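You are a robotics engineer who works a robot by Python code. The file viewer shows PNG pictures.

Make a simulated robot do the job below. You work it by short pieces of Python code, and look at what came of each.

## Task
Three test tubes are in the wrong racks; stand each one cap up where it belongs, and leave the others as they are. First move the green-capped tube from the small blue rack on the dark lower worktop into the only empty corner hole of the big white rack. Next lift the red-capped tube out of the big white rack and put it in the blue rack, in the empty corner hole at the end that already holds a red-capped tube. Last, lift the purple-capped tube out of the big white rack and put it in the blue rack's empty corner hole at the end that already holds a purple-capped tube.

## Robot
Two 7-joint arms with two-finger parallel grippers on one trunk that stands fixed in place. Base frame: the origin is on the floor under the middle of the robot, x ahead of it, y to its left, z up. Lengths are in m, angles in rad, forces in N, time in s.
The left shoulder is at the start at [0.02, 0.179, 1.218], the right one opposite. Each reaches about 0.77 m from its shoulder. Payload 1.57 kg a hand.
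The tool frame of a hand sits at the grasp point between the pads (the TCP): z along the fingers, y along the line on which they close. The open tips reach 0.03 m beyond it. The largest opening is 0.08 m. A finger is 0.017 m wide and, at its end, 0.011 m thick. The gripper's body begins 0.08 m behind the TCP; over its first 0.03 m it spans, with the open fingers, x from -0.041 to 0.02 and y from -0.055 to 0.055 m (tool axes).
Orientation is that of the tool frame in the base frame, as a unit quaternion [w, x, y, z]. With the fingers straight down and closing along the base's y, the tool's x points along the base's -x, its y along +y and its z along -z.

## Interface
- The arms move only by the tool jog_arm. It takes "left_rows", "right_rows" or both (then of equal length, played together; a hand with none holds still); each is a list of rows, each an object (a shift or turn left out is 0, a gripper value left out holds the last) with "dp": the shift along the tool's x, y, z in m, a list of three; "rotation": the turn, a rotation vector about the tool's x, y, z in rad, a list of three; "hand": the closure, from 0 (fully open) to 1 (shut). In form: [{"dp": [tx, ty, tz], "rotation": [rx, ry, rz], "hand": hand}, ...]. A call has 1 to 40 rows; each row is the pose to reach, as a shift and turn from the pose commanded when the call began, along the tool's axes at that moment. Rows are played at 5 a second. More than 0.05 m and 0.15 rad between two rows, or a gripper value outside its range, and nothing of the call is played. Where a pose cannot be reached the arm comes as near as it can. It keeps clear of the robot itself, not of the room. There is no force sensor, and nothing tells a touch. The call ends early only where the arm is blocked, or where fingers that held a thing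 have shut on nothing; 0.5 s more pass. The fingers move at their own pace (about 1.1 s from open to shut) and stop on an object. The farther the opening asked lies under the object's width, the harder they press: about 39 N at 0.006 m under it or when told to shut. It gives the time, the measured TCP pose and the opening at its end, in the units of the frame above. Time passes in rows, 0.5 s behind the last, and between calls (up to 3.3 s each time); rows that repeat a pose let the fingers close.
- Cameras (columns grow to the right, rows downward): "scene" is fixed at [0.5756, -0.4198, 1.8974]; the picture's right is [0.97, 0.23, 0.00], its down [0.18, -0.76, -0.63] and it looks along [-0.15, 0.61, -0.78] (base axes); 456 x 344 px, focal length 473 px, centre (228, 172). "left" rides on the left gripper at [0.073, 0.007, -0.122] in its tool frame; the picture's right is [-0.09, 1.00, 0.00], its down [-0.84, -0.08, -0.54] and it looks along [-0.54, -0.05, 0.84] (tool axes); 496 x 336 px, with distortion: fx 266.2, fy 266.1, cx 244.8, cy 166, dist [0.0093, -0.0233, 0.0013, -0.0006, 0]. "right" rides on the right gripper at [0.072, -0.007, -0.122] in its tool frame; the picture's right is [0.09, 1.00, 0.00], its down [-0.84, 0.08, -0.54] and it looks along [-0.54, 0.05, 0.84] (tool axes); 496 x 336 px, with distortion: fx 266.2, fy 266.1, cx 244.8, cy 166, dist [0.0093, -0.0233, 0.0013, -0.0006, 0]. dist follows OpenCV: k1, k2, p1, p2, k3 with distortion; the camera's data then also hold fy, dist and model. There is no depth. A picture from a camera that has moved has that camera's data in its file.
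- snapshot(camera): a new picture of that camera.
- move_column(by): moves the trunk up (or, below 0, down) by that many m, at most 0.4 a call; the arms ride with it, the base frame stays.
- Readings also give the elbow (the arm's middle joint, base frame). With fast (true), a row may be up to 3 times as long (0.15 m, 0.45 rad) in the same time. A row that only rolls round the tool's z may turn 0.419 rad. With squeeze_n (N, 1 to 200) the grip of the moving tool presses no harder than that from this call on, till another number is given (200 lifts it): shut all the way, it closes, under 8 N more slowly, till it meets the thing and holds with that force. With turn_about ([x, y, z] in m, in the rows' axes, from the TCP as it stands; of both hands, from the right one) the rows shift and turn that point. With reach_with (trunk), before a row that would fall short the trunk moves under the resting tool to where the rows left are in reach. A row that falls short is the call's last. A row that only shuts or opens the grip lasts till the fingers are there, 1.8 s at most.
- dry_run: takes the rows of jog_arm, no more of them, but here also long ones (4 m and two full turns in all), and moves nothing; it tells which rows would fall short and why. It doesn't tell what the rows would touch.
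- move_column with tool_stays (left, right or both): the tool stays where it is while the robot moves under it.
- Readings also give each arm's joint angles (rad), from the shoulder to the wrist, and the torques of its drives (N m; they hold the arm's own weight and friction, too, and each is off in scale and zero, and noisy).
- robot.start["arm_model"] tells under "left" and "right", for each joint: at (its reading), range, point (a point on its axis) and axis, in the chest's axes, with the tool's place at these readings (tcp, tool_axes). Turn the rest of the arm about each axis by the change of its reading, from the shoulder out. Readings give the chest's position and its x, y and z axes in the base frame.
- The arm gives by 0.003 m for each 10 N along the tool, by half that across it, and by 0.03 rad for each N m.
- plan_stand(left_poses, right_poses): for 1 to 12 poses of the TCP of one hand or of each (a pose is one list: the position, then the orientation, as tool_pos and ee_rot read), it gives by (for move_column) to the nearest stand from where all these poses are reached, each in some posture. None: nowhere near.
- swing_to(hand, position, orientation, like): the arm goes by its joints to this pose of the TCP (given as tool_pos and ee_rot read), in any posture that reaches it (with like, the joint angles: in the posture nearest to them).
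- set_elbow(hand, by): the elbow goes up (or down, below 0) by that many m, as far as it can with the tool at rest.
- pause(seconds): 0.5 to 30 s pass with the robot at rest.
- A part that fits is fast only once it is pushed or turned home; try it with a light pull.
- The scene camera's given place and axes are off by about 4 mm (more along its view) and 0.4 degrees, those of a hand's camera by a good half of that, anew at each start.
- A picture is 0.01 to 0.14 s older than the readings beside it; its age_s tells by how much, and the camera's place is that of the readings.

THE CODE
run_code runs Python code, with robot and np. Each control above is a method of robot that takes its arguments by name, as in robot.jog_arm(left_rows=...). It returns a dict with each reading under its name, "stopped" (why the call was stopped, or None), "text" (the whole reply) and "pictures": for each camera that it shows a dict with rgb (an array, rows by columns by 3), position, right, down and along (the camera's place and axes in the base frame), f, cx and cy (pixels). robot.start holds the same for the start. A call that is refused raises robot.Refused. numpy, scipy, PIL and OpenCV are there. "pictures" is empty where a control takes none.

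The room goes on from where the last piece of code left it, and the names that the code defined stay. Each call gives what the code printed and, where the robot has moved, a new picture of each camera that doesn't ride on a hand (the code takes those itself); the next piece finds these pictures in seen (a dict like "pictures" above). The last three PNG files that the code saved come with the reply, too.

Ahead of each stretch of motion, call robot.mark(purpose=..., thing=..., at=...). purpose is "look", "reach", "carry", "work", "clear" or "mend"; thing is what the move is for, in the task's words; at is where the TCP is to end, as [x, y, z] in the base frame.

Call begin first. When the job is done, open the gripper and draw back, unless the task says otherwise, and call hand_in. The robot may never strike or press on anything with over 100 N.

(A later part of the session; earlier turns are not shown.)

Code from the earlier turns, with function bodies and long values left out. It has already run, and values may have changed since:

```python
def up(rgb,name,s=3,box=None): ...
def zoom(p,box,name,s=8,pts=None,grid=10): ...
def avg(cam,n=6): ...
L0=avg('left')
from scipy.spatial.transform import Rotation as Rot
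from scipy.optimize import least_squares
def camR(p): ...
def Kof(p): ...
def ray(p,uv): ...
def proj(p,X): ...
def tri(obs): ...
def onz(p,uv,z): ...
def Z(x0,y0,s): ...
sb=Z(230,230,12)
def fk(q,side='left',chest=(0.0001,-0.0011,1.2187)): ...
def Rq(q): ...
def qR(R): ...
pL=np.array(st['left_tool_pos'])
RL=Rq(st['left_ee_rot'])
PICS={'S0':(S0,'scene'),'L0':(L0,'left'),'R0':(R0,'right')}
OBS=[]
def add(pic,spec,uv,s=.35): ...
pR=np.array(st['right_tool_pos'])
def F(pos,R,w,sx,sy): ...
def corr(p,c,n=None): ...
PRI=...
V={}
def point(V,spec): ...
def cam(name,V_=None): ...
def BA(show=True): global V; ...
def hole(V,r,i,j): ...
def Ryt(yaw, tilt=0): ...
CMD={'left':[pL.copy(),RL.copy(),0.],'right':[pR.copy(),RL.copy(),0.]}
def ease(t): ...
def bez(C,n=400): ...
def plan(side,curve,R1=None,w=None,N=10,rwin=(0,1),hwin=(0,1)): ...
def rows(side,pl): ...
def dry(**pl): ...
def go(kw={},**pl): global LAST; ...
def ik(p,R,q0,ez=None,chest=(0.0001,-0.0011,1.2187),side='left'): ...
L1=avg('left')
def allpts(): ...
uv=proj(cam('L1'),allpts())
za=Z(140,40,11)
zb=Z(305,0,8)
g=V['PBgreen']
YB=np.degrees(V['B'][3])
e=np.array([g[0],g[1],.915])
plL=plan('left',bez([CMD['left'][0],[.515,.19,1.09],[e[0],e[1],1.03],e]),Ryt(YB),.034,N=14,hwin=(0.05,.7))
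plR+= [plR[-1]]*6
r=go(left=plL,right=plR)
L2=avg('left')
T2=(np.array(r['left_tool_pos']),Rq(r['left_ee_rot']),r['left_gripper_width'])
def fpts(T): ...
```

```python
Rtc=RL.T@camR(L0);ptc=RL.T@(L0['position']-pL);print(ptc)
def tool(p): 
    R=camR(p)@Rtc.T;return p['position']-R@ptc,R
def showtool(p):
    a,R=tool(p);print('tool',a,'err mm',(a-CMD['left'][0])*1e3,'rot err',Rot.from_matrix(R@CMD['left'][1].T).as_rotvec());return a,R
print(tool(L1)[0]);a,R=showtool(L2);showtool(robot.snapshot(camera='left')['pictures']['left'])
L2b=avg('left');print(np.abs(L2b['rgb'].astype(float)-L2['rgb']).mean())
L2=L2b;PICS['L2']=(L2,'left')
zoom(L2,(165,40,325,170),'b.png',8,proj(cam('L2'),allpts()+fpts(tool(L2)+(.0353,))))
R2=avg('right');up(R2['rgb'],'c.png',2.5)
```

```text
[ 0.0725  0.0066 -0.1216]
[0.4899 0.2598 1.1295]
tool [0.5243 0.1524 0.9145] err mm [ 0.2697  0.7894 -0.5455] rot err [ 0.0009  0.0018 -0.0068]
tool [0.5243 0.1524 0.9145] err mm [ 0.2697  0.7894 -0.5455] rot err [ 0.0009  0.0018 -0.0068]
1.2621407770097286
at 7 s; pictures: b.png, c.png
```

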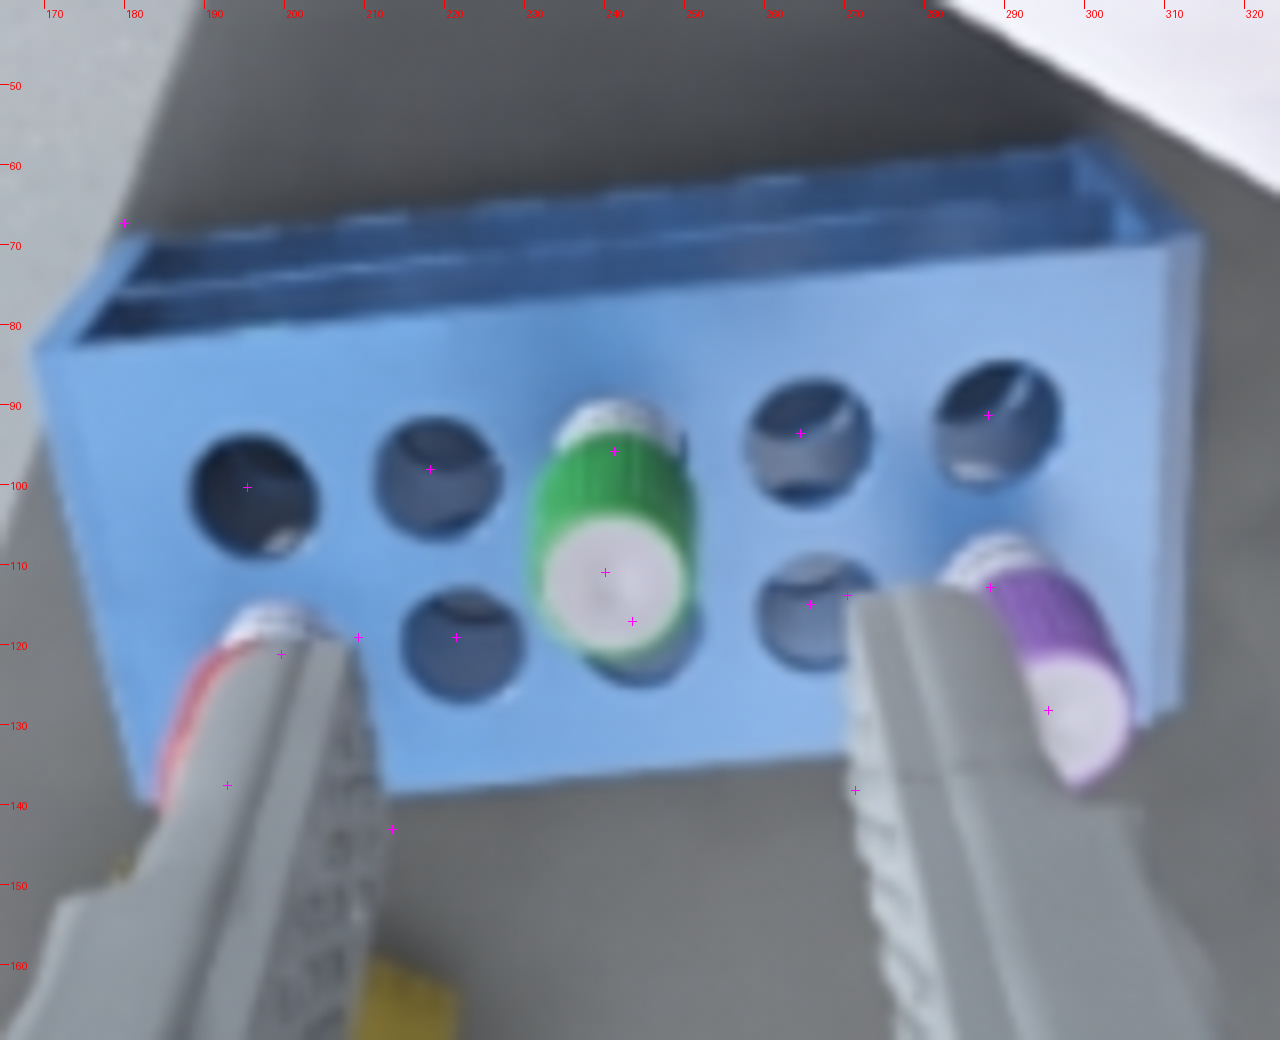

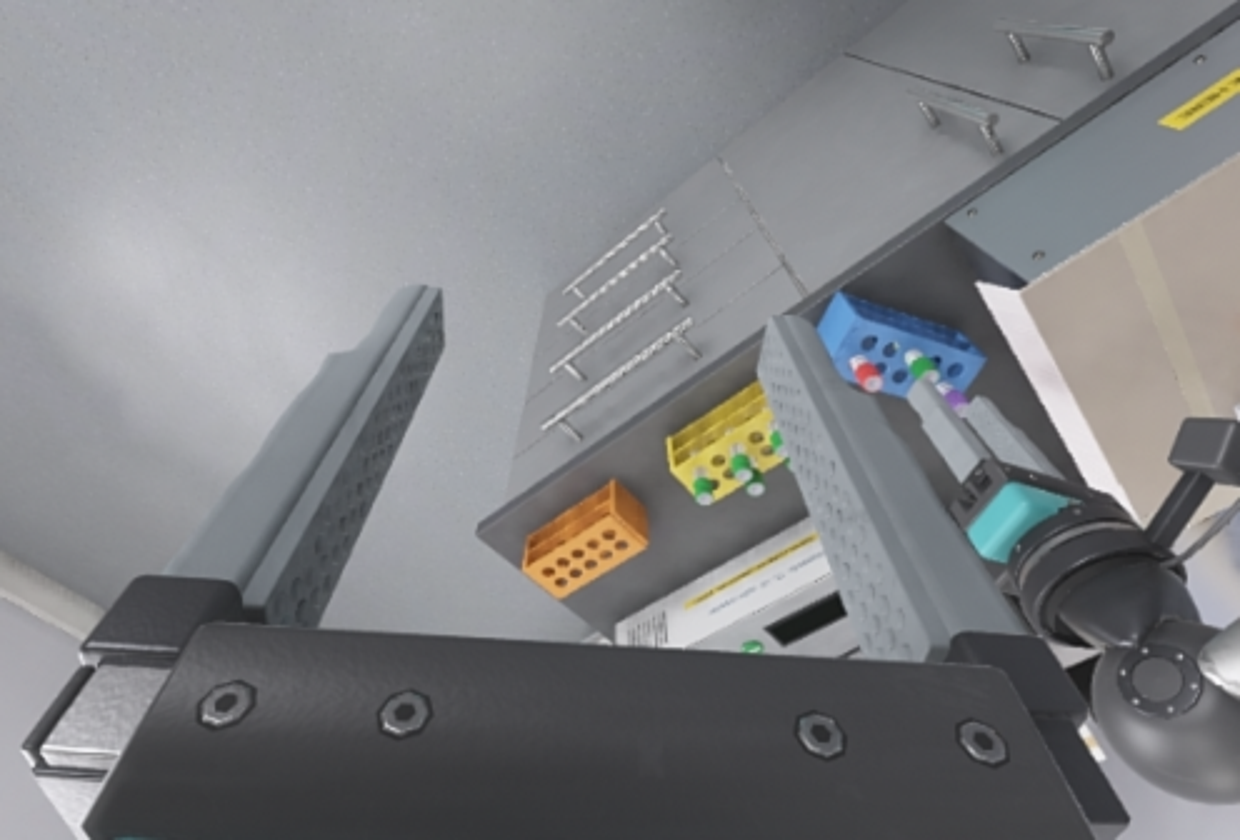

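```python
za=Z(165,40,8)
for (i,j),xy in {(0,0):(255,497),(1,0):(438,479),(3,0):(809,442),(4,0):(997,424),(1,1):(463,646),(3,1):(819,612)}.items(): add('L2',('B',i,j),za(*xy),.25)
add('L2',('P','Bgreen'),za(613,583),.25)
add('L2',('P','Bbottomcorner'),za(122,233),1.)
BA()
c=cam('L2');zB=V['B'][2];zc=V['PBgreen'][2]
print('hole d',np.linalg.norm(onz(c,za(190,500),zB)-onz(c,za(320,492),zB)),'cap d',np.linalg.norm(onz(c,za(527,590),zc)-onz(c,za(699,576),zc)),'tube d',np.linalg.norm(onz(c,za(556,455),zB+.003)-onz(c,za(680,445),zB+.003)))
print(hole(V,'B',2,0),V['PBgreen'])
g=V['PBgreen']
def circ(c_,r,n=24): return [np.array(c_)+[r*np.cos(t),r*np.sin(t),0] for t in np.linspace(0,2*np.pi,n,endpoint=False)]
zoom(L2,(215,75,275,135),'a.png',14,proj(c,circ(g,.0075)+circ(g-[0,0,.02],.0075)+circ(hole(V,'B',2,0),.0067)))
```

```text
chi2 46.17356824910813 dof 242
scene [ 0.0005  0.0004  0.0065 -0.0048  0.0013  0.0021] +- [0.0033 0.0035 0.004  0.0029 0.0028 0.0019]
left [ 0.0012  0.0022  0.0025 -0.0003  0.005   0.0024] +- [0.0004 0.0009 0.0016 0.002  0.002  0.0019]
right [-0.     -0.0006 -0.0022 -0.0041  0.004   0.0005] +- [0.0006 0.0009 0.0017 0.0021 0.0022 0.0017]
W [0.5012 0.3698 0.9502 0.7865 0.0184 0.0191] +- [0.0007 0.0004 0.0018 0.0029 0.0001 0.0001]
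B [ 0.5168  0.1151  0.8203 -0.2238  0.0185  0.0192] +- [0.0009 0.0006 0.0022 0.0033 0.0002 0.0001]
fing [0.0081 0.0007 0.0292] +- [0.0001 0.0003 0.0015]
f_scene [0.0013] +- [0.0028]
f_left [0.0007] +- [0.0026]
f_right [-0.0015] +- [0.0027]
nL0 [ 0.0001  0.      0.      0.0003  0.0005 -0.0001] +- [0.0004 0.0004 0.0004 0.001  0.001  0.001 ]
nR0 [-0.     -0.     -0.     -0.0004  0.0004  0.    ] +- [0.0004 0.0004 0.0004 0.0012 0.0012 0.0012]
nL1 [ 0.0001  0.0002 -0.     -0.0006  0.0003  0.0003] +- [0.0003 0.0003 0.0004 0.001  0.0009 0.001 ]
nL2 [-0.0002 -0.0002  0.      0.0003 -0.0004 -0.    ] +- [0.0004 0.0004 0.0004 0.0011 0.0011 0.0012]
PBbottomcorner [0.4958 0.0991 0.7687] +- [0.0012 0.001  0.0036]
PBgreen [0.5248 0.1518 0.8548] +- [0.0009 0.0005 0.0022]
PBpurple [0.5503 0.1863 0.8553] +- [0.001  0.0007 0.0024]
PBred [0.5334 0.1113 0.8548] +- [0.001  0.0006 0.0022]
PWbottomcorner [0.5036 0.3439 0.9002] +- [0.002  0.0037 0.0051]
PWg50 [0.4472 0.423  0.9858] +- [0.0008 0.0006 0.0021]
PWg54 [0.4991 0.4749 0.9859] +- [0.001  0.0007 0.0021]
PWg90 [0.3797 0.4904 0.9854] +- [0.0008 0.0007 0.0023]
PWpurple [0.5519 0.4213 0.9849] +- [0.0008 0.0006 0.0019]
PWred [0.4728 0.396  0.9859] +- [0.0007 0.0005 0.0019]
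PWtopcorner [0.502  0.3447 0.9493] +- [0.0016 0.0013 0.0029]
Plipcorner [0.4428 0.1482 0.8717] +- [0.0011 0.001  0.003 ]
Ptopcorner [0.4392 0.1604 0.8962] +- [0.0015 0.002  0.005 ]
S0 rms 0.24 []
L0 rms 0.16 []
R0 rms 0.19 []
L1 rms 0.27 []
L2 rms 0.05 []
hole d 0.013541406645313964 cap d 0.01538173778975824 tube d 0.01257344296570594
[0.5253 0.1525 0.8203] [0.5248 0.1518 0.8548]
at 7 s; pictures: a.png
```

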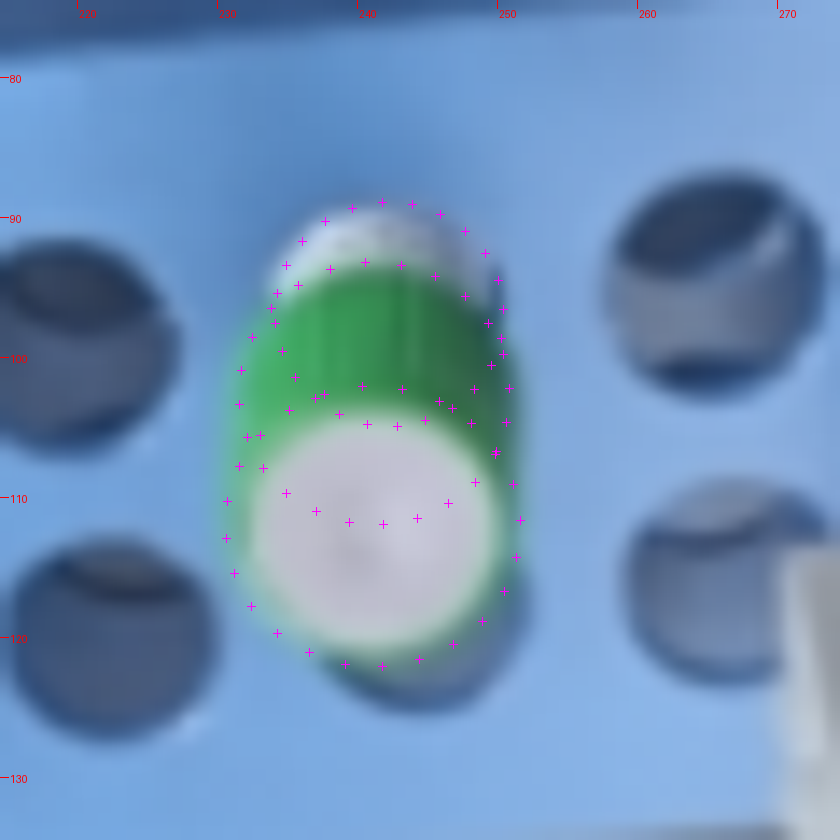

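```python
def line(p1,side='left'): return bez([CMD[side][0],p1])
def grip(w,kw={}): 
    p,R,h=CMD['left'];return go(kw,left=[(p,R,1-w/.08)])
gp=np.array([.5251,.1521,.8655])
robot.mark(purpose='reach',thing='green-capped tube in the blue rack',at=gp.tolist())
r=go(left=plan('left',line(gp),N=7))
L3=avg('left');PICS['L3']=(L3,'left');a,R=showtool(L3)
c=cam('L3')
zoom(L3,(165,50,325,180),'a.png',8,proj(c,allpts()+circ(g,.0075)+fpts((a,R,r['left_gripper_width']))))
```

```text
left cmd [0.5251 0.1521 0.8655] err mm [-0.1 -1.  -0.5] rot err [ 0.0002  0.002  -0.0059]
stopped None
time: 9.3
left_tool_pos: [0.525, 0.1511, 0.865]
left_ee_rot: [-0.001, 0.115, 0.993, 0.0]
left_gripper_width: 0.0353
left_joint angles: [1.319, 0.391, -1.625, 0.929, 1.471, -1.314, 0.326]
left_joint torques: [12.52, 0.84, 4.54, 1.1, 0.01, -0.02, 0.0]
left_elbow: [0.292, 0.2628, 1.1474]
right_tool_pos: [0.3777, -0.0982, 1.1577]
right_ee_rot: [0.0, 0.0, 1.0, 0.0]
right_gripper_width: 0.0801
right_joint angles: [1.901, 0.642, -1.485, 1.785, -1.246, 1.785, -1.951]
right_joint torques: [8.12, -1.32, 7.25, -2.54, -0.05, -0.18, 0.0]
right_elbow: [0.2559, -0.3281, 1.3017]
left joints allow a turn about the tool's z of: [3.316, -2.618]
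trunk travel left (down, up): [-0.272, 0.298]
chest position: [0.0001, -0.0011, 1.2182]
chest axes: [[1.0, 0.0, 0.0], [0.0, 1.0, 0.0], [0.0, 0.0, 1.0]]
tool [0.5253 0.1507 0.8635] err mm [ 0.1839 -1.4386 -1.9742] rot err [-0.0003  0.0026 -0.0045]
at 9 s; pictures: scene, a.png
```

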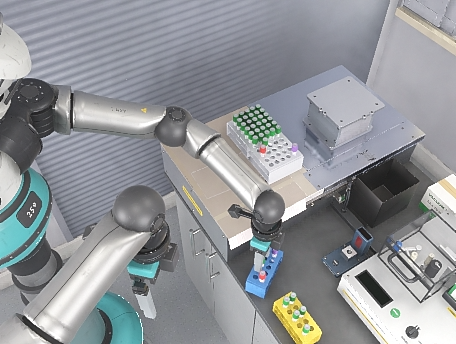

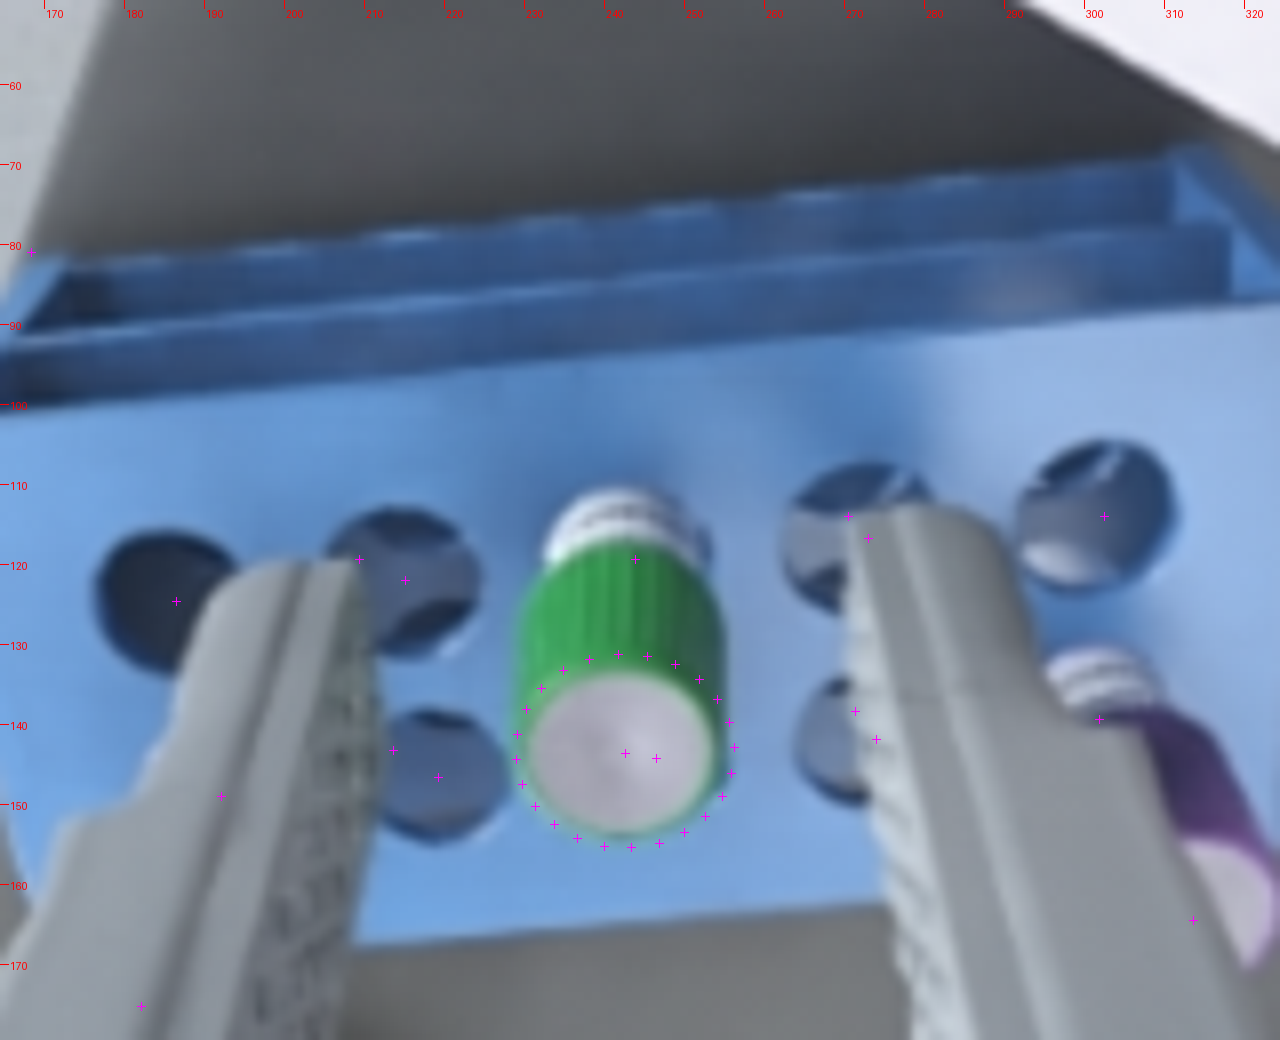

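```python
r=grip(0,dict(squeeze_n=16))
L4=avg('left');PICS['L4']=(L4,'left');a,R=showtool(L4)
c=cam('L4')
zoom(L4,(165,50,325,180),'a.png',8,proj(c,allpts()+fpts((a,R,r['left_gripper_width']))))
```

```text
left cmd [0.5251 0.1521 0.8655] err mm [-0.4 -1.1 -0.5] rot err [0.0004 0.004  0.0043]
stopped None
time: 10.8
left_tool_pos: [0.5247, 0.151, 0.865]
left_ee_rot: [-0.002, 0.11, 0.994, 0.0]
left_gripper_width: 0.0149
left_joint angles: [1.319, 0.391, -1.625, 0.93, 1.471, -1.316, 0.335]
left_joint torques: [12.93, 0.15, 4.45, 0.89, 0.03, -0.03, 0.0]
left_elbow: [0.292, 0.2628, 1.1474]
right_tool_pos: [0.3777, -0.0981, 1.1577]
right_ee_rot: [0.0, 0.0, 1.0, 0.0]
right_gripper_width: 0.0801
right_joint angles: [1.901, 0.642, -1.485, 1.785, -1.246, 1.785, -1.951]
right_joint torques: [8.15, -1.28, 7.29, -2.48, -0.05, -0.2, -0.01]
right_elbow: [0.2559, -0.3281, 1.3017]
left joints allow a turn about the tool's z of: [3.316, -2.618]
trunk travel left (down, up): [-0.272, 0.298]
chest position: [0.0001, -0.0011, 1.2182]
chest axes: [[1.0, 0.0, 0.0], [0.0, 1.0, 0.0], [0.0, 0.0, 1.0]]
tool [0.5245 0.1511 0.8651] err mm [-0.5984 -0.9743 -0.3951] rot err [-0.0022  0.0035  0.0011]
at 11 s; pictures: scene, a.png
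```

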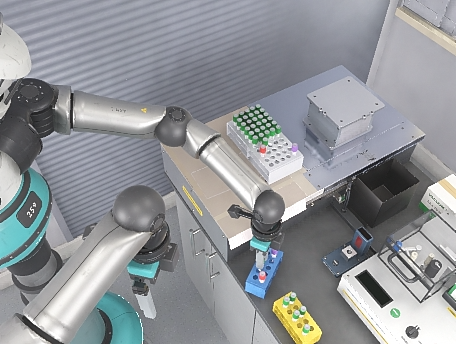

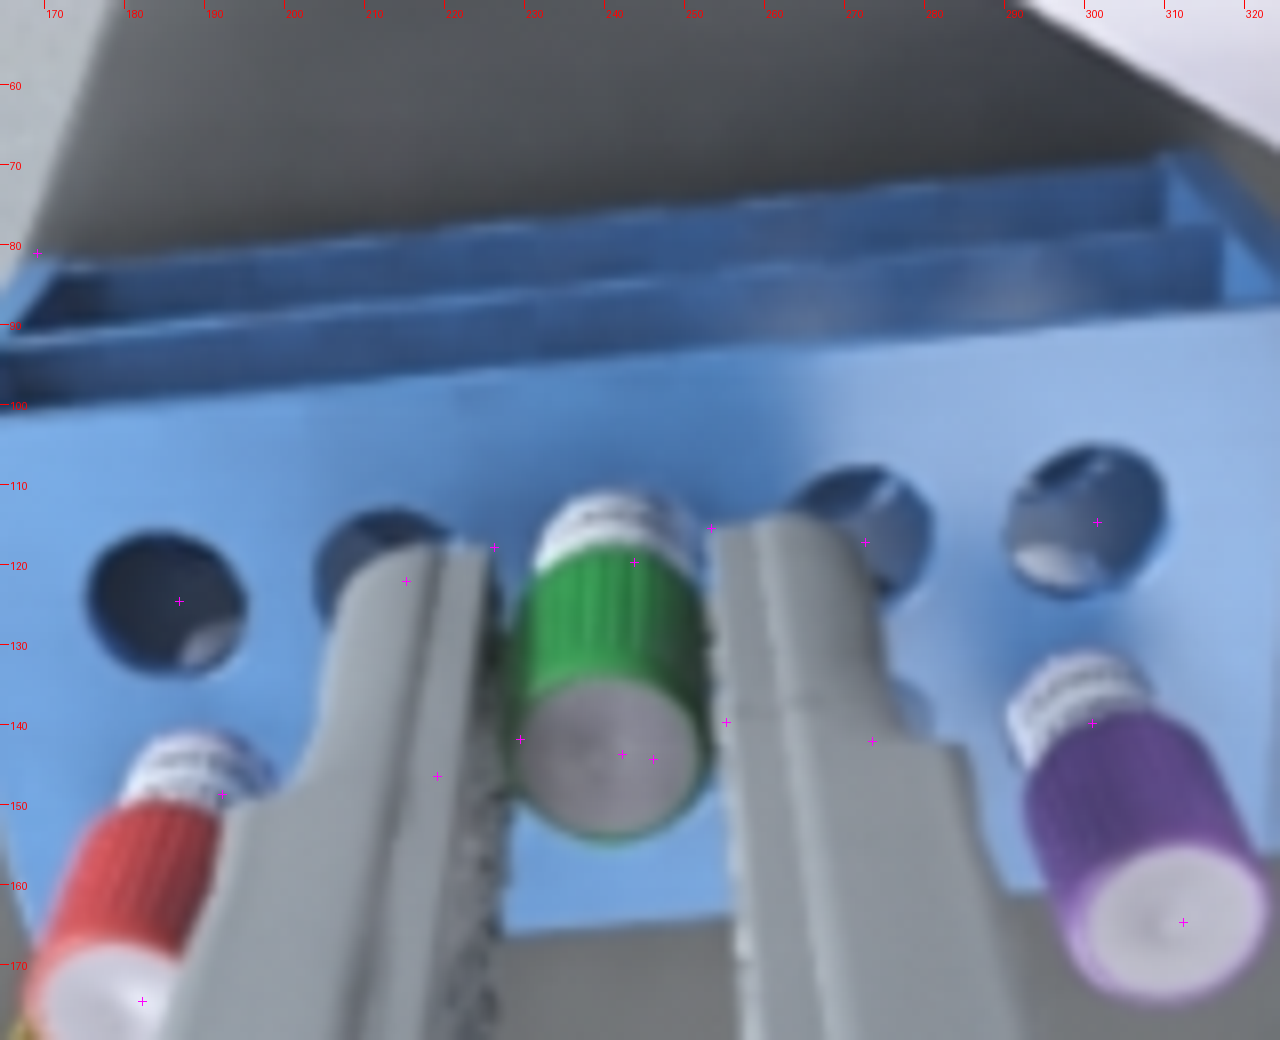

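```python
W00=hole(V,'W',0,0)
robot.mark(purpose='carry',thing='green-capped tube to the empty corner hole of the white rack',at=[float(W00[0]),float(W00[1]),.997])
r=go(left=plan('left',line(CMD['left'][0]+[0,0,.07]),N=9))
L5=avg('left');PICS['L5']=(L5,'left');a,R=showtool(L5)
c=cam('L5')
axis=[a+R@[0,0,z] for z in (.0105,.03,.05,.07,.087,.0935)]
zoom(L5,(165,40,325,170),'a.png',8,proj(c,allpts()+axis))
S5=avg('scene');PICS['S5']=(S5,'scene');zoom(S5,(230,220,310,300),'b.png',12,proj(cam('S5'),axis))
R5=avg('right');PICS['R5']=(R5,'right');zoom(R5,(320,110,410,190),'c.png',12,proj(cam('R5'),axis+allpts()))
```

```text
left cmd [0.5251 0.1521 0.9355] err mm [ 0.7  1.4 -0.1] rot err [0.0004 0.004  0.0043]
stopped None
time: 13.1
left_tool_pos: [0.5258, 0.1535, 0.9354]
left_ee_rot: [-0.002, 0.11, 0.994, 0.0]
left_gripper_width: 0.0149
left_joint angles: [1.452, 0.454, -1.62, 1.058, 1.527, -1.435, 0.387]
left_joint torques: [12.18, -0.19, 5.35, 0.2, 0.05, 0.0, 0.0]
left_elbow: [0.2924, 0.2817, 1.1844]
right_tool_pos: [0.3776, -0.0981, 1.1577]
right_ee_rot: [0.0, 0.0, 1.0, 0.0]
right_gripper_width: 0.0801
right_joint angles: [1.901, 0.642, -1.485, 1.784, -1.244, 1.785, -1.951]
right_joint torques: [8.06, -1.29, 7.24, -2.44, -0.07, -0.21, 0.0]
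right_elbow: [0.2559, -0.3281, 1.3017]
left joints allow a turn about the tool's z of: [3.316, -2.618]
trunk travel left (down, up): [-0.272, 0.298]
chest position: [0.0007, -0.0005, 1.2181]
chest axes: [[1.0, 0.0, 0.0], [0.0, 1.0, 0.0], [0.0, 0.0, 1.0]]
tool [0.5257 0.1516 0.9349] err mm [ 0.5945 -0.4586 -0.6446] rot err [-0.0006  0.0023  0.003 ]
at 13 s; pictures: scene, a.png, b.png, c.png
```

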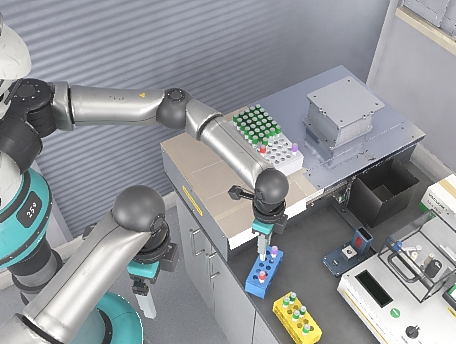

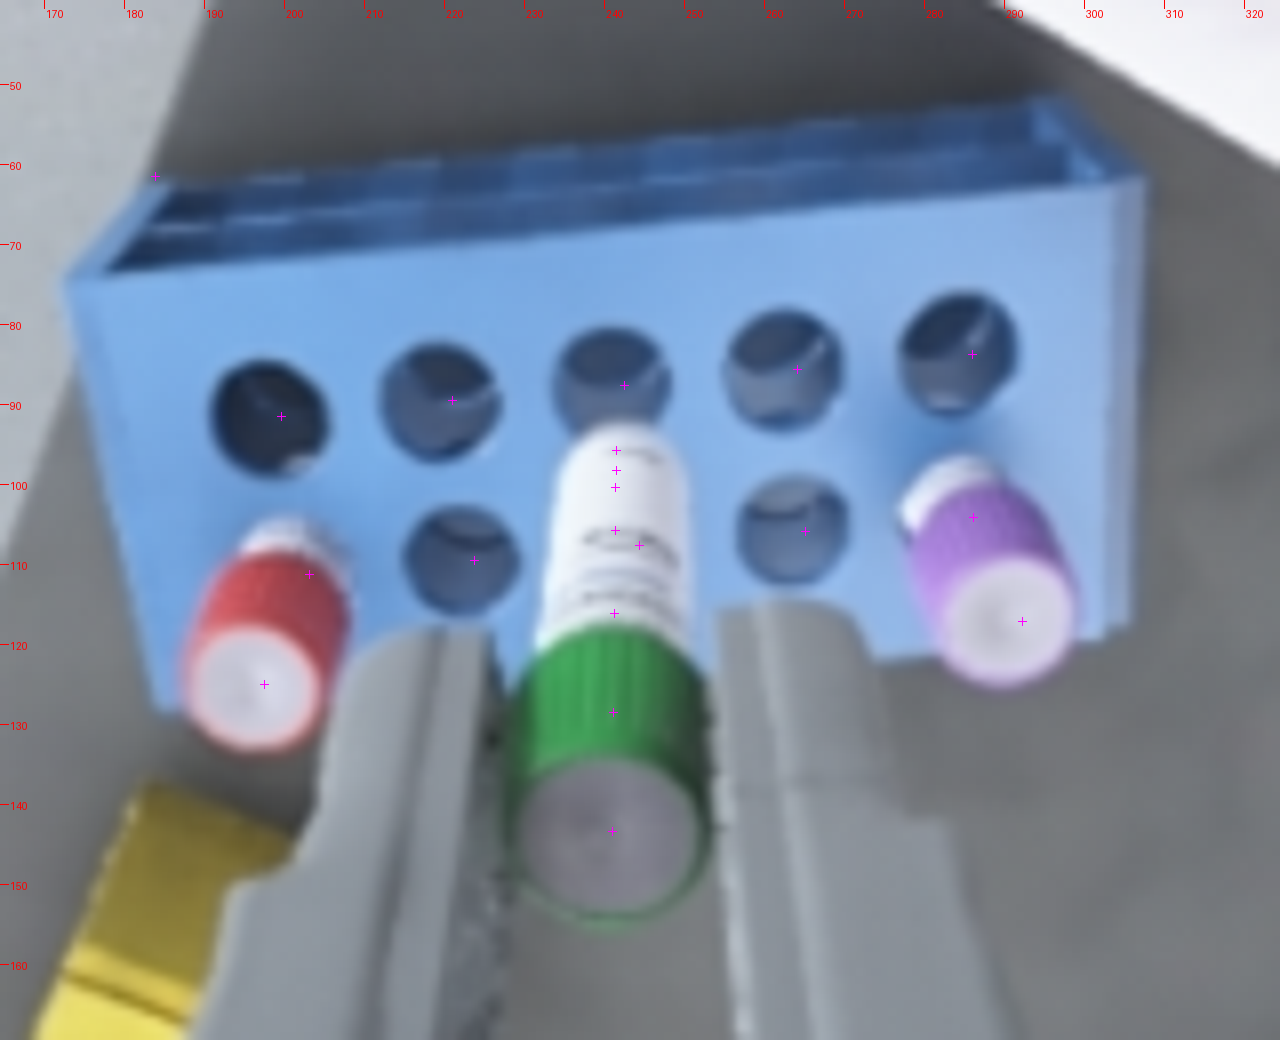

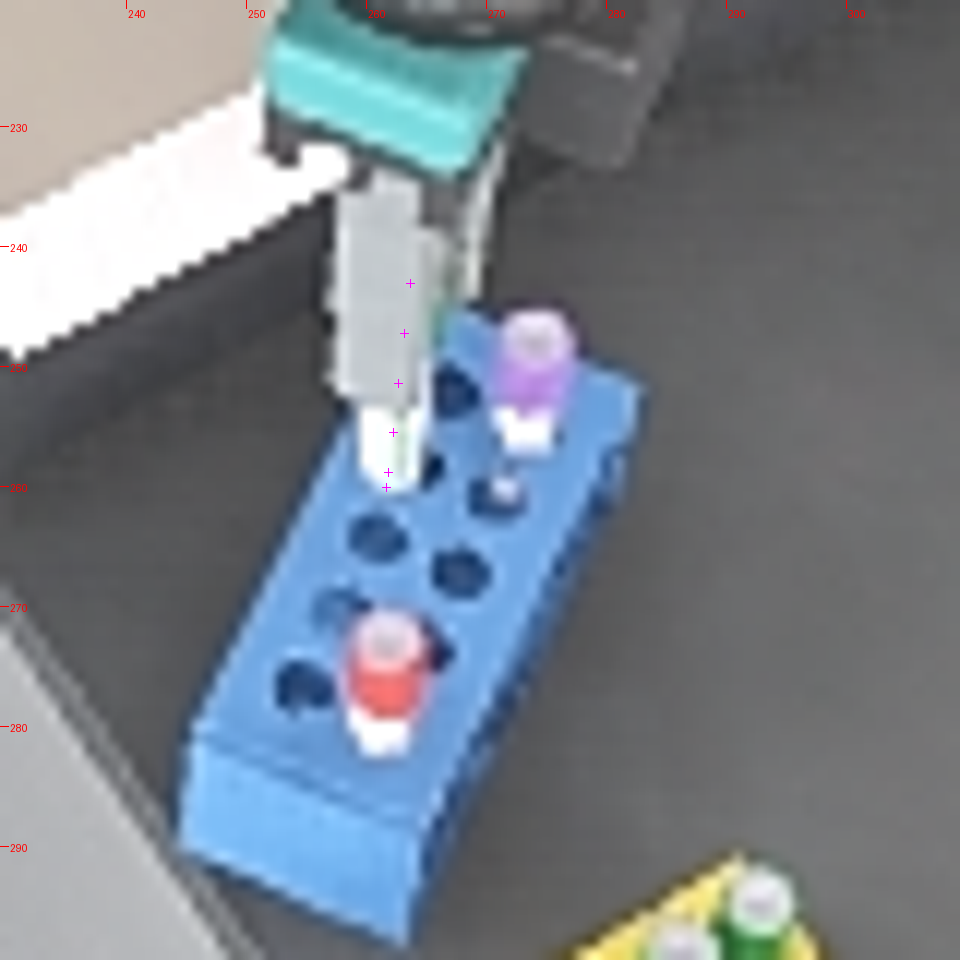

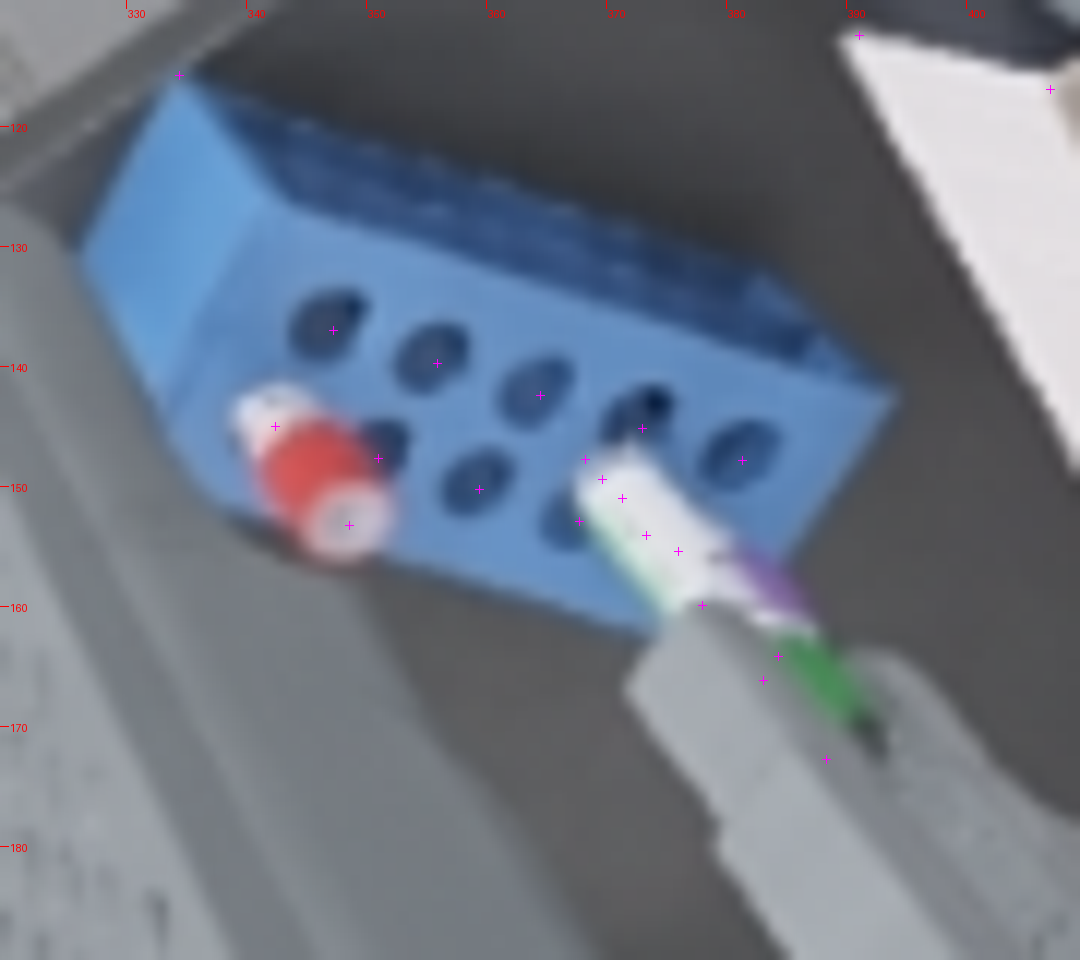

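```python
X,er=tri([(cam('L5'),(242.4,100.0)),(cam('S5'),(262.1,258.1)),(cam('R5'),(370.5,149.8))]);print(X,er,R.T@(X-a))
# hand camera in the tool frame
def toolcam():
    q=dict(L0);q['position']=ptc;q['right'],q['down'],q['along']=Rtc.T;PICS['T']=(q,'left');return cam('T')
def sph(c,X,r,n=28):
    d=X-c['position'];d/=np.linalg.norm(d);e1=np.cross(d,[1,0,0]);e1/=np.linalg.norm(e1);e2=np.cross(d,e1)
    return [X+r*(np.cos(t)*e1+np.sin(t)*e2) for t in np.linspace(0,2*np.pi,n,endpoint=False)]
tc=toolcam()
for z in(.083,.085,.087): print(onz(tc,(242.4,100),z))
print('cap',onz(tc,Z(165,40,8)(608,836),.0105))
bt=onz(tc,(242.3,100),.085)
zoom(L5,(215,75,270,130),'a.png',16,proj(tc,sph(tc,bt,.0061)))
```

```text
[0.5257 0.1523 0.85  ] [array([ 0.1, -0.8]), array([-0.1,  0.1]), array([-0. ,  0.4])] [-0.      0.0008  0.0849]
[-0.      0.0007  0.083 ]
[-0.0007  0.0006  0.085 ]
[-0.0014  0.0006  0.087 ]
cap [-0.0003 -0.0003  0.0105]
at 13 s; pictures: a.png
```

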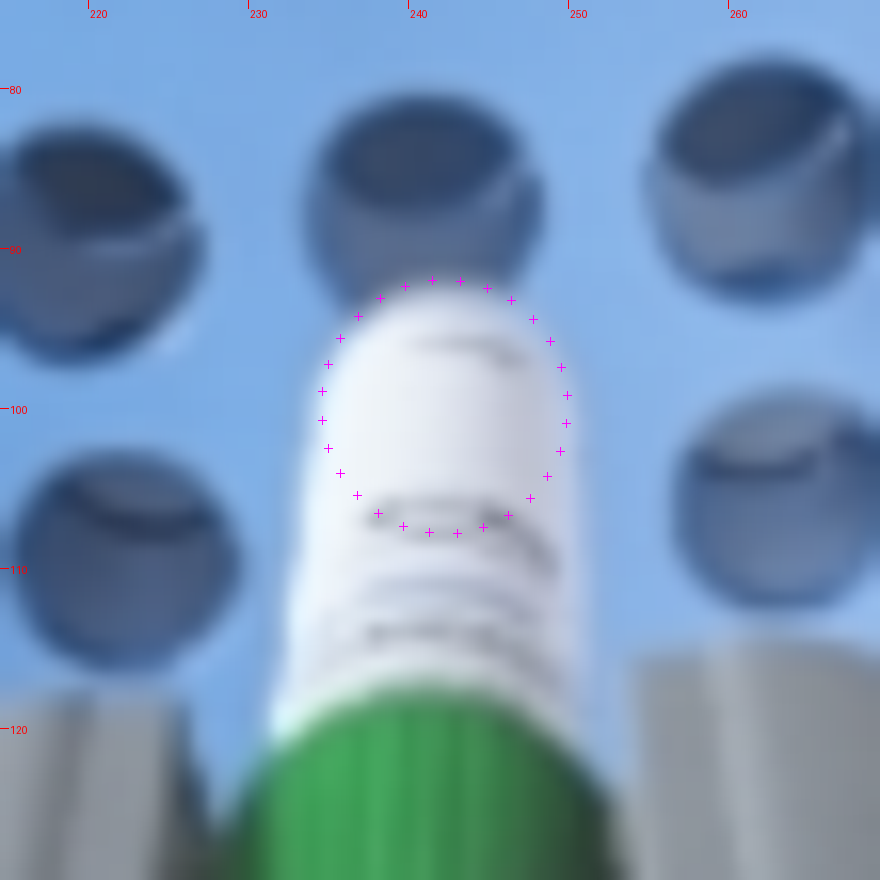

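```python
RW=Ryt(-62)
e=W00+[0,0,.102]-RW@[-.0004,.0005,0]
p0=CMD['left'][0]
cv=bez([p0,p0+[0,0,.16],e+[0,-.02,.07],e])
print(cv[::40])
pl=plan('left',cv,RW,N=17,rwin=(.1,.95))
d=dry(left=pl)
if 'every row' in d['text']:
    r=go(left=pl)
    L6=avg('left');PICS['L6']=(L6,'left');a,R=showtool(L6);c=cam('L6')
    up(L6['rgb'],'b.png',2.5)
    zoom(L6,(195,30,355,160),'a.png',8,proj(c,allpts()+[a+R@bt]))
```

```text
[[0.5251 0.1521 0.9355]
 [0.5244 0.1577 0.9796]
 [0.5225 0.1729 1.016 ]
 [0.5198 0.1956 1.0447]
 [0.5164 0.2233 1.066 ]
 [0.5128 0.2539 1.0802]
 [0.5092 0.2851 1.0875]
 [0.5058 0.3146 1.0881]
 [0.5031 0.3401 1.0821]
 [0.5013 0.3593 1.0699]]
every row is in reach
Traceback (most recent call last):
  File "code22", line 10, in <module>
    r=go(left=pl)
  File "code9", line 40, in go
    r=robot.jog_arm(**{s+'_rows':rows(s,p) for s,p in pl.items()},**kw);LAST=r
Refused: row 9 steps farther than a row can; nothing moved
at 13 s; pictures: scene
```

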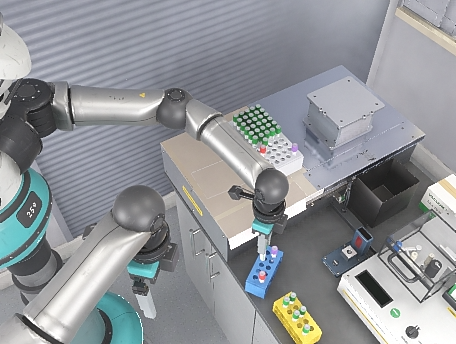

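```python
pl=plan('left',cv,RW,N=17)
r=go(left=pl)
L6=avg('left');PICS['L6']=(L6,'left');a,R=showtool(L6);c=cam('L6')
up(L6['rgb'],'b.png',2.5)
zoom(L6,(195,30,355,160),'a.png',8,proj(c,allpts()+[a+R@bt]))
```

```text
left cmd [0.5006 0.3699 1.0522] err mm [-1.002  -0.535  -0.1983] rot err [ 0.0017 -0.001   0.0026]
stopped None
time: 16.8
left_tool_pos: [0.4996, 0.3694, 1.052]
left_ee_rot: [0.0, 0.514, 0.858, 0.001]
left_gripper_width: 0.0149
left_joint angles: [1.67, 0.859, -1.581, 1.007, 1.59, -1.658, -0.93]
left_joint torques: [11.27, -0.23, 5.03, 0.05, -0.06, -0.04, -0.01]
left_elbow: [0.2322, 0.3832, 1.2357]
right_tool_pos: [0.3778, -0.0981, 1.1577]
right_ee_rot: [0.0, 0.0, 1.0, 0.0]
right_gripper_width: 0.0801
right_joint angles: [1.902, 0.641, -1.484, 1.782, -1.244, 1.787, -1.953]
right_joint torques: [8.04, -1.48, 7.19, -2.43, -0.07, -0.19, -0.01]
right_elbow: [0.2559, -0.3281, 1.3017]
left joints allow a turn about the tool's z of: [1.92, -3.84]
trunk travel left (down, up): [-0.272, 0.298]
chest position: [0.0001, 0.0003, 1.2163]
chest axes: [[1.0, 0.0, -0.0001], [0.0, 1.0, 0.0], [0.0001, 0.0, 1.0]]
tool [0.4992 0.3686 1.052 ] err mm [-1.384  -1.3286 -0.2365] rot err [-0.0006 -0.0007  0.0033]
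at 17 s; pictures: scene, b.png, a.png
```

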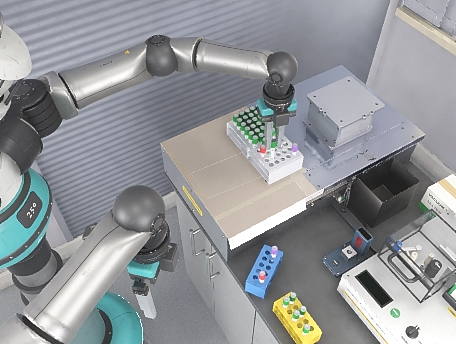

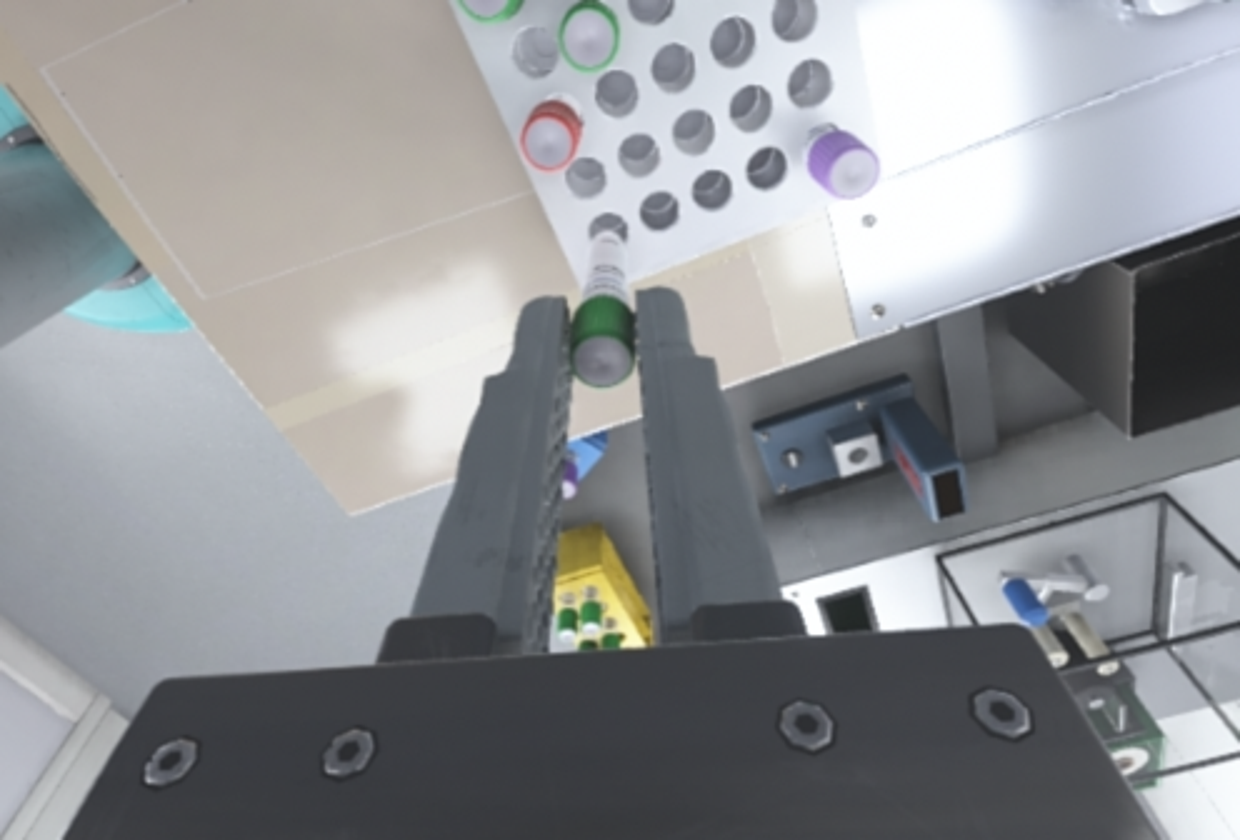

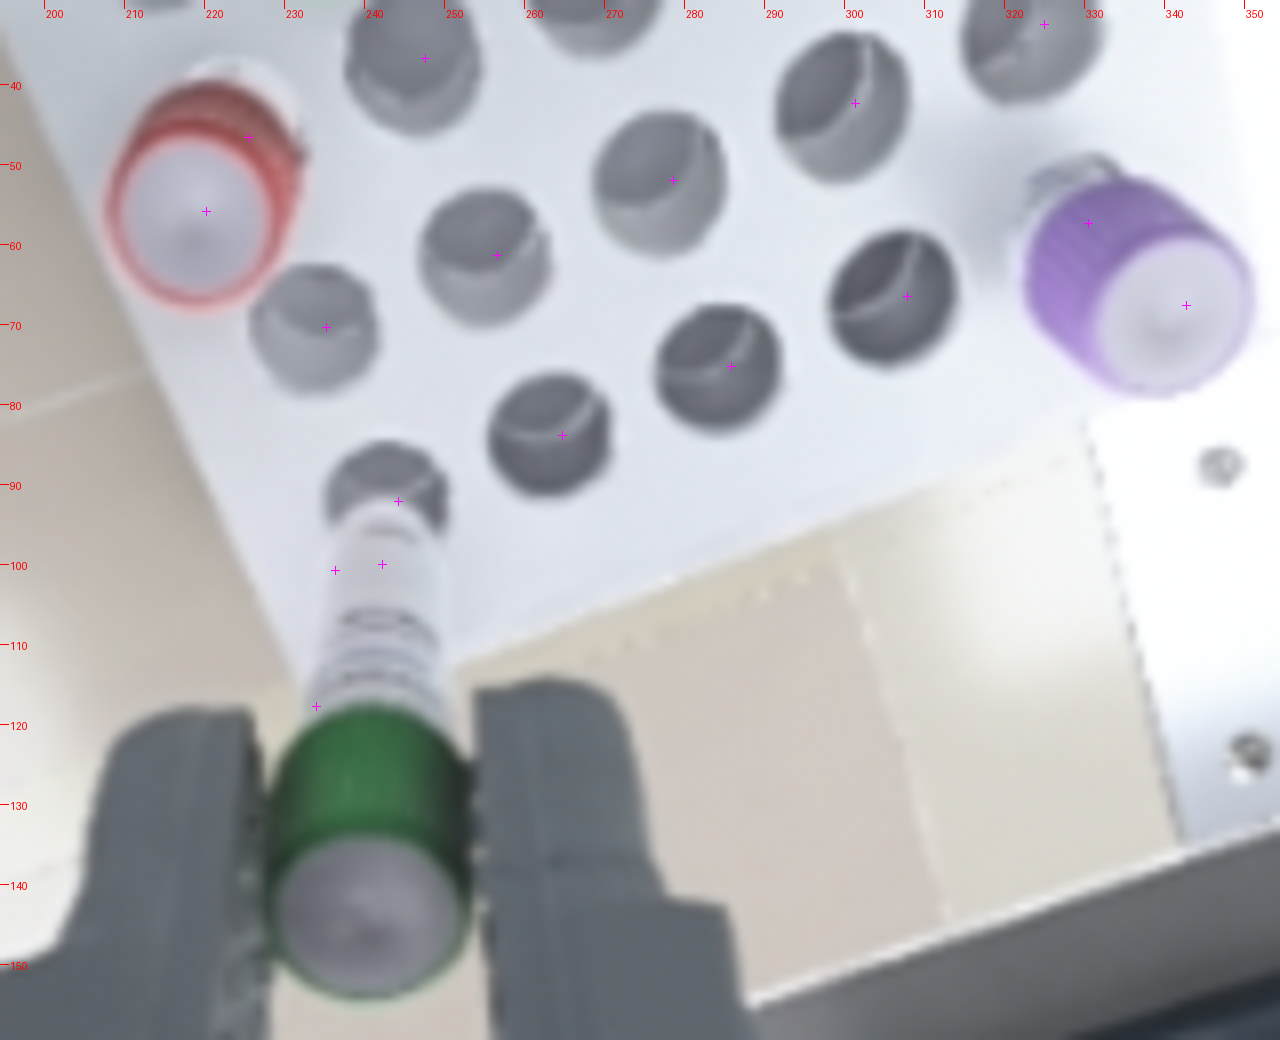

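```python
za=Z(195,30,8)
for (i,j),xy in {(0,1):(550,434),(0,2):(718,368),(0,3):(893,298),(1,0):(315,330),(1,1):(485,257),(1,2):(660,183),(1,3):(843,107),(0,0):(387,500)}.items(): add('L6',('W',i,j),za(*xy),.25)
add('L6',('P','Wred'),za(195,215),.3);add('L6',('P','Wpurple'),za(1171,310),.3)
z3=Z(165,50,8)
for (i,j),xy in {(4,0):(1096,517),(1,0):(402,583),(1,1):(434,776),(0,0):(173,602)}.items(): add('L3',('B',i,j),z3(*xy),.3)
add('L3',('P','Bgreen'),z3(620,751),.3)
def BA(show=True):
    global V
    pri=dict(PRI)
    for n,(p,c) in PICS.items():
        if c!='scene' and any(o[0]==n for o in OBS): pri['n'+n]=(np.zeros(6),[.0007]*3+[.0015]*3 if n[0]!='f' else [1e-5]*6)
    for n in sorted({o[1][1] for o in OBS if o[1][0]=='P'}):
        ob=[(PICS[o[0]][0],o[2]) for o in OBS if o[1][0]=='P' and o[1][1]==n]
        pri['P'+n]=(tri(ob)[0],[1]*3)
    ks=list(pri);x0=np.concatenate([pri[k][0] for k in ks]);sg=np.concatenate([pri[k][1] for k in ks])
    def un(x):
        d={};i=0
        for k in ks: n=len(pri[k][0]);d[k]=x[i:i+n];i+=n
        return d
    G={n:[o for o in OBS if o[0]==n] for n in PICS};G={n:g for n,g in G.items() if g}
    def rs(d): return {n:(proj(cam(n,d),[point(d,o[1]) for o in g])-np.array([o[2] for o in g])) for n,g in G.items()}
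    def f(x):
        r=rs(un(x));return np.concatenate([(r[n]/np.array([o[3] for o in G[n]])[:,None]).ravel() for n in G]+[(x-x0)/sg])
    s=least_squares(f,x0,x_scale=.001,method='lm');V=un(s.x)
    sd=un(np.sqrt(np.diag(np.linalg.inv(s.jac.T@s.jac))))
    if show:
        print('chi2',2*s.cost,'dof',len(s.fun)-len(x0))
        for k in ks: print(k,V[k],'+-',sd[k])
        for n,r in rs(V).items(): print(n,'rms',np.sqrt((r**2).mean()).round(2))
PICS['fL0']=PICS['L0']
OBS[:]=[(('fL0',)+o[1:] if o[0]=='L0' and o[1][0]=='F' else o) for o in OBS]
BA()
def toolfit(name):
    tc=toolcam();c=cam(name);R=camR(c)@camR(tc).T;return c['position']-R@tc['position'],R
a,R=toolfit('L6');tc=toolcam();print('tool',a,(a-CMD['left'][0])*1e3)
W00=hole(V,'W',0,0)
for z in (.083,.085,.087):
    b=onz(tc,(242.3,99.8),z);print(b,'bottom-hole mm',(a+R@b-W00)*1e3)
b=onz(tc,za(368,915),.0105);print('cap',b,(a+R@b-W00)*1e3)
print('grasp: cap top in tool',toolfit('L3')[1].T@(V['PBgreen']-toolfit('L3')[0]))
S6=avg('scene');PICS['S6']=(S6,'scene');zoom(S6,(245,125,305,185),'b.png',16,proj(cam('S6'),sph(cam('S6'),a+R@onz(tc,(242.3,99.8),.085),.006,10)+[W00]))
```

```text
chi2 52.464118315446996 dof 272
scene [ 0.0008  0.0004  0.0063 -0.0048  0.0008  0.0023] +- [0.0033 0.0035 0.0039 0.0029 0.0027 0.0018]
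left [ 0.0014  0.0021  0.0019 -0.0005  0.0048  0.002 ] +- [0.0004 0.0009 0.0016 0.0022 0.002  0.0018]
right [ 0.     -0.0005 -0.0027 -0.0034  0.0035  0.0001] +- [0.0008 0.001  0.0017 0.002  0.0021 0.0019]
W [0.5008 0.3698 0.9502 0.7864 0.0184 0.0191] +- [0.0005 0.0004 0.0017 0.0025 0.0001 0.0001]
B [ 0.5165  0.115   0.8204 -0.2231  0.0185  0.0191] +- [0.0007 0.0005 0.002  0.0029 0.0002 0.0001]
fing [0.0082 0.0009 0.0294] +- [0.0001 0.0003 0.0015]
f_scene [0.0012] +- [0.0028]
f_left [0.0011] +- [0.0025]
f_right [-0.0014] +- [0.0027]
nL0 [-0.0001 -0.0002  0.0001  0.0005  0.0004 -0.0001] +- [0.0006 0.0006 0.0006 0.0012 0.0012 0.0012]
nR0 [ 0.     -0.     -0.0001 -0.0005  0.0005  0.    ] +- [0.0007 0.0007 0.0007 0.0014 0.0014 0.0014]
nL1 [ 0.0001  0.0002  0.0002 -0.0002 -0.0002  0.0002] +- [0.0005 0.0005 0.0005 0.0012 0.0012 0.0012]
nL2 [-0.0005 -0.0004  0.0002  0.0002 -0.0006 -0.0001] +- [0.0004 0.0005 0.0006 0.0014 0.0014 0.0014]
nL3 [ 0.     -0.     -0.0004  0.0002  0.0001  0.0002] +- [0.0005 0.0005 0.0006 0.0014 0.0014 0.0014]
nL6 [ 0.0005 -0.     -0.0003 -0.0002  0.0008  0.    ] +- [0.0005 0.0005 0.0006 0.0014 0.0014 0.0014]
nfL0 [ 0.  0.  0. -0.  0.  0.] +- [0. 0. 0. 0. 0. 0.]
PBbottomcorner [0.4954 0.0989 0.7688] +- [0.0011 0.001  0.0034]
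PBgreen [0.5245 0.1517 0.8546] +- [0.0007 0.0004 0.002 ]
PBpurple [0.55   0.1862 0.8553] +- [0.0008 0.0006 0.0023]
PBred [0.5331 0.1112 0.8549] +- [0.0008 0.0006 0.0021]
PWbottomcorner [0.5032 0.3439 0.9002] +- [0.0019 0.0037 0.005 ]
PWg50 [0.4468 0.423  0.9857] +- [0.0008 0.0007 0.002 ]
PWg54 [0.4988 0.4749 0.9858] +- [0.0009 0.0008 0.0021]
PWg90 [0.3793 0.4904 0.9853] +- [0.0008 0.0008 0.0023]
PWpurple [0.5516 0.4212 0.985 ] +- [0.0006 0.0005 0.0018]
PWred [0.4725 0.396  0.9859] +- [0.0005 0.0005 0.0018]
PWtopcorner [0.5016 0.3446 0.9492] +- [0.0015 0.0013 0.0029]
Plipcorner [0.4425 0.1481 0.8718] +- [0.001  0.0009 0.0029]
Ptopcorner [0.4388 0.1604 0.8963] +- [0.0014 0.0019 0.005 ]
S0 rms 0.24
L0 rms 0.12
R0 rms 0.18
L1 rms 0.27
L2 rms 0.06
L3 rms 0.1
L6 rms 0.1
fL0 rms 0.29
tool [0.4997 0.369  1.0522] [-0.8561 -0.9245  0.0365]
[0.0003 0.0008 0.083 ] bottom-hole mm [-0.3984 -0.246  19.0771]
[-0.0004  0.0007  0.085 ] bottom-hole mm [-0.1343 -0.8774 17.0778]
[-0.0011  0.0007  0.087 ] bottom-hole mm [ 0.1298 -1.5087 15.0785]
cap [-0.0002 -0.0001  0.0105] [-1.1327 -1.0196 91.5765]
grasp: cap top in tool [0.0007 0.0008 0.0092]
at 17 s; pictures: b.png
```

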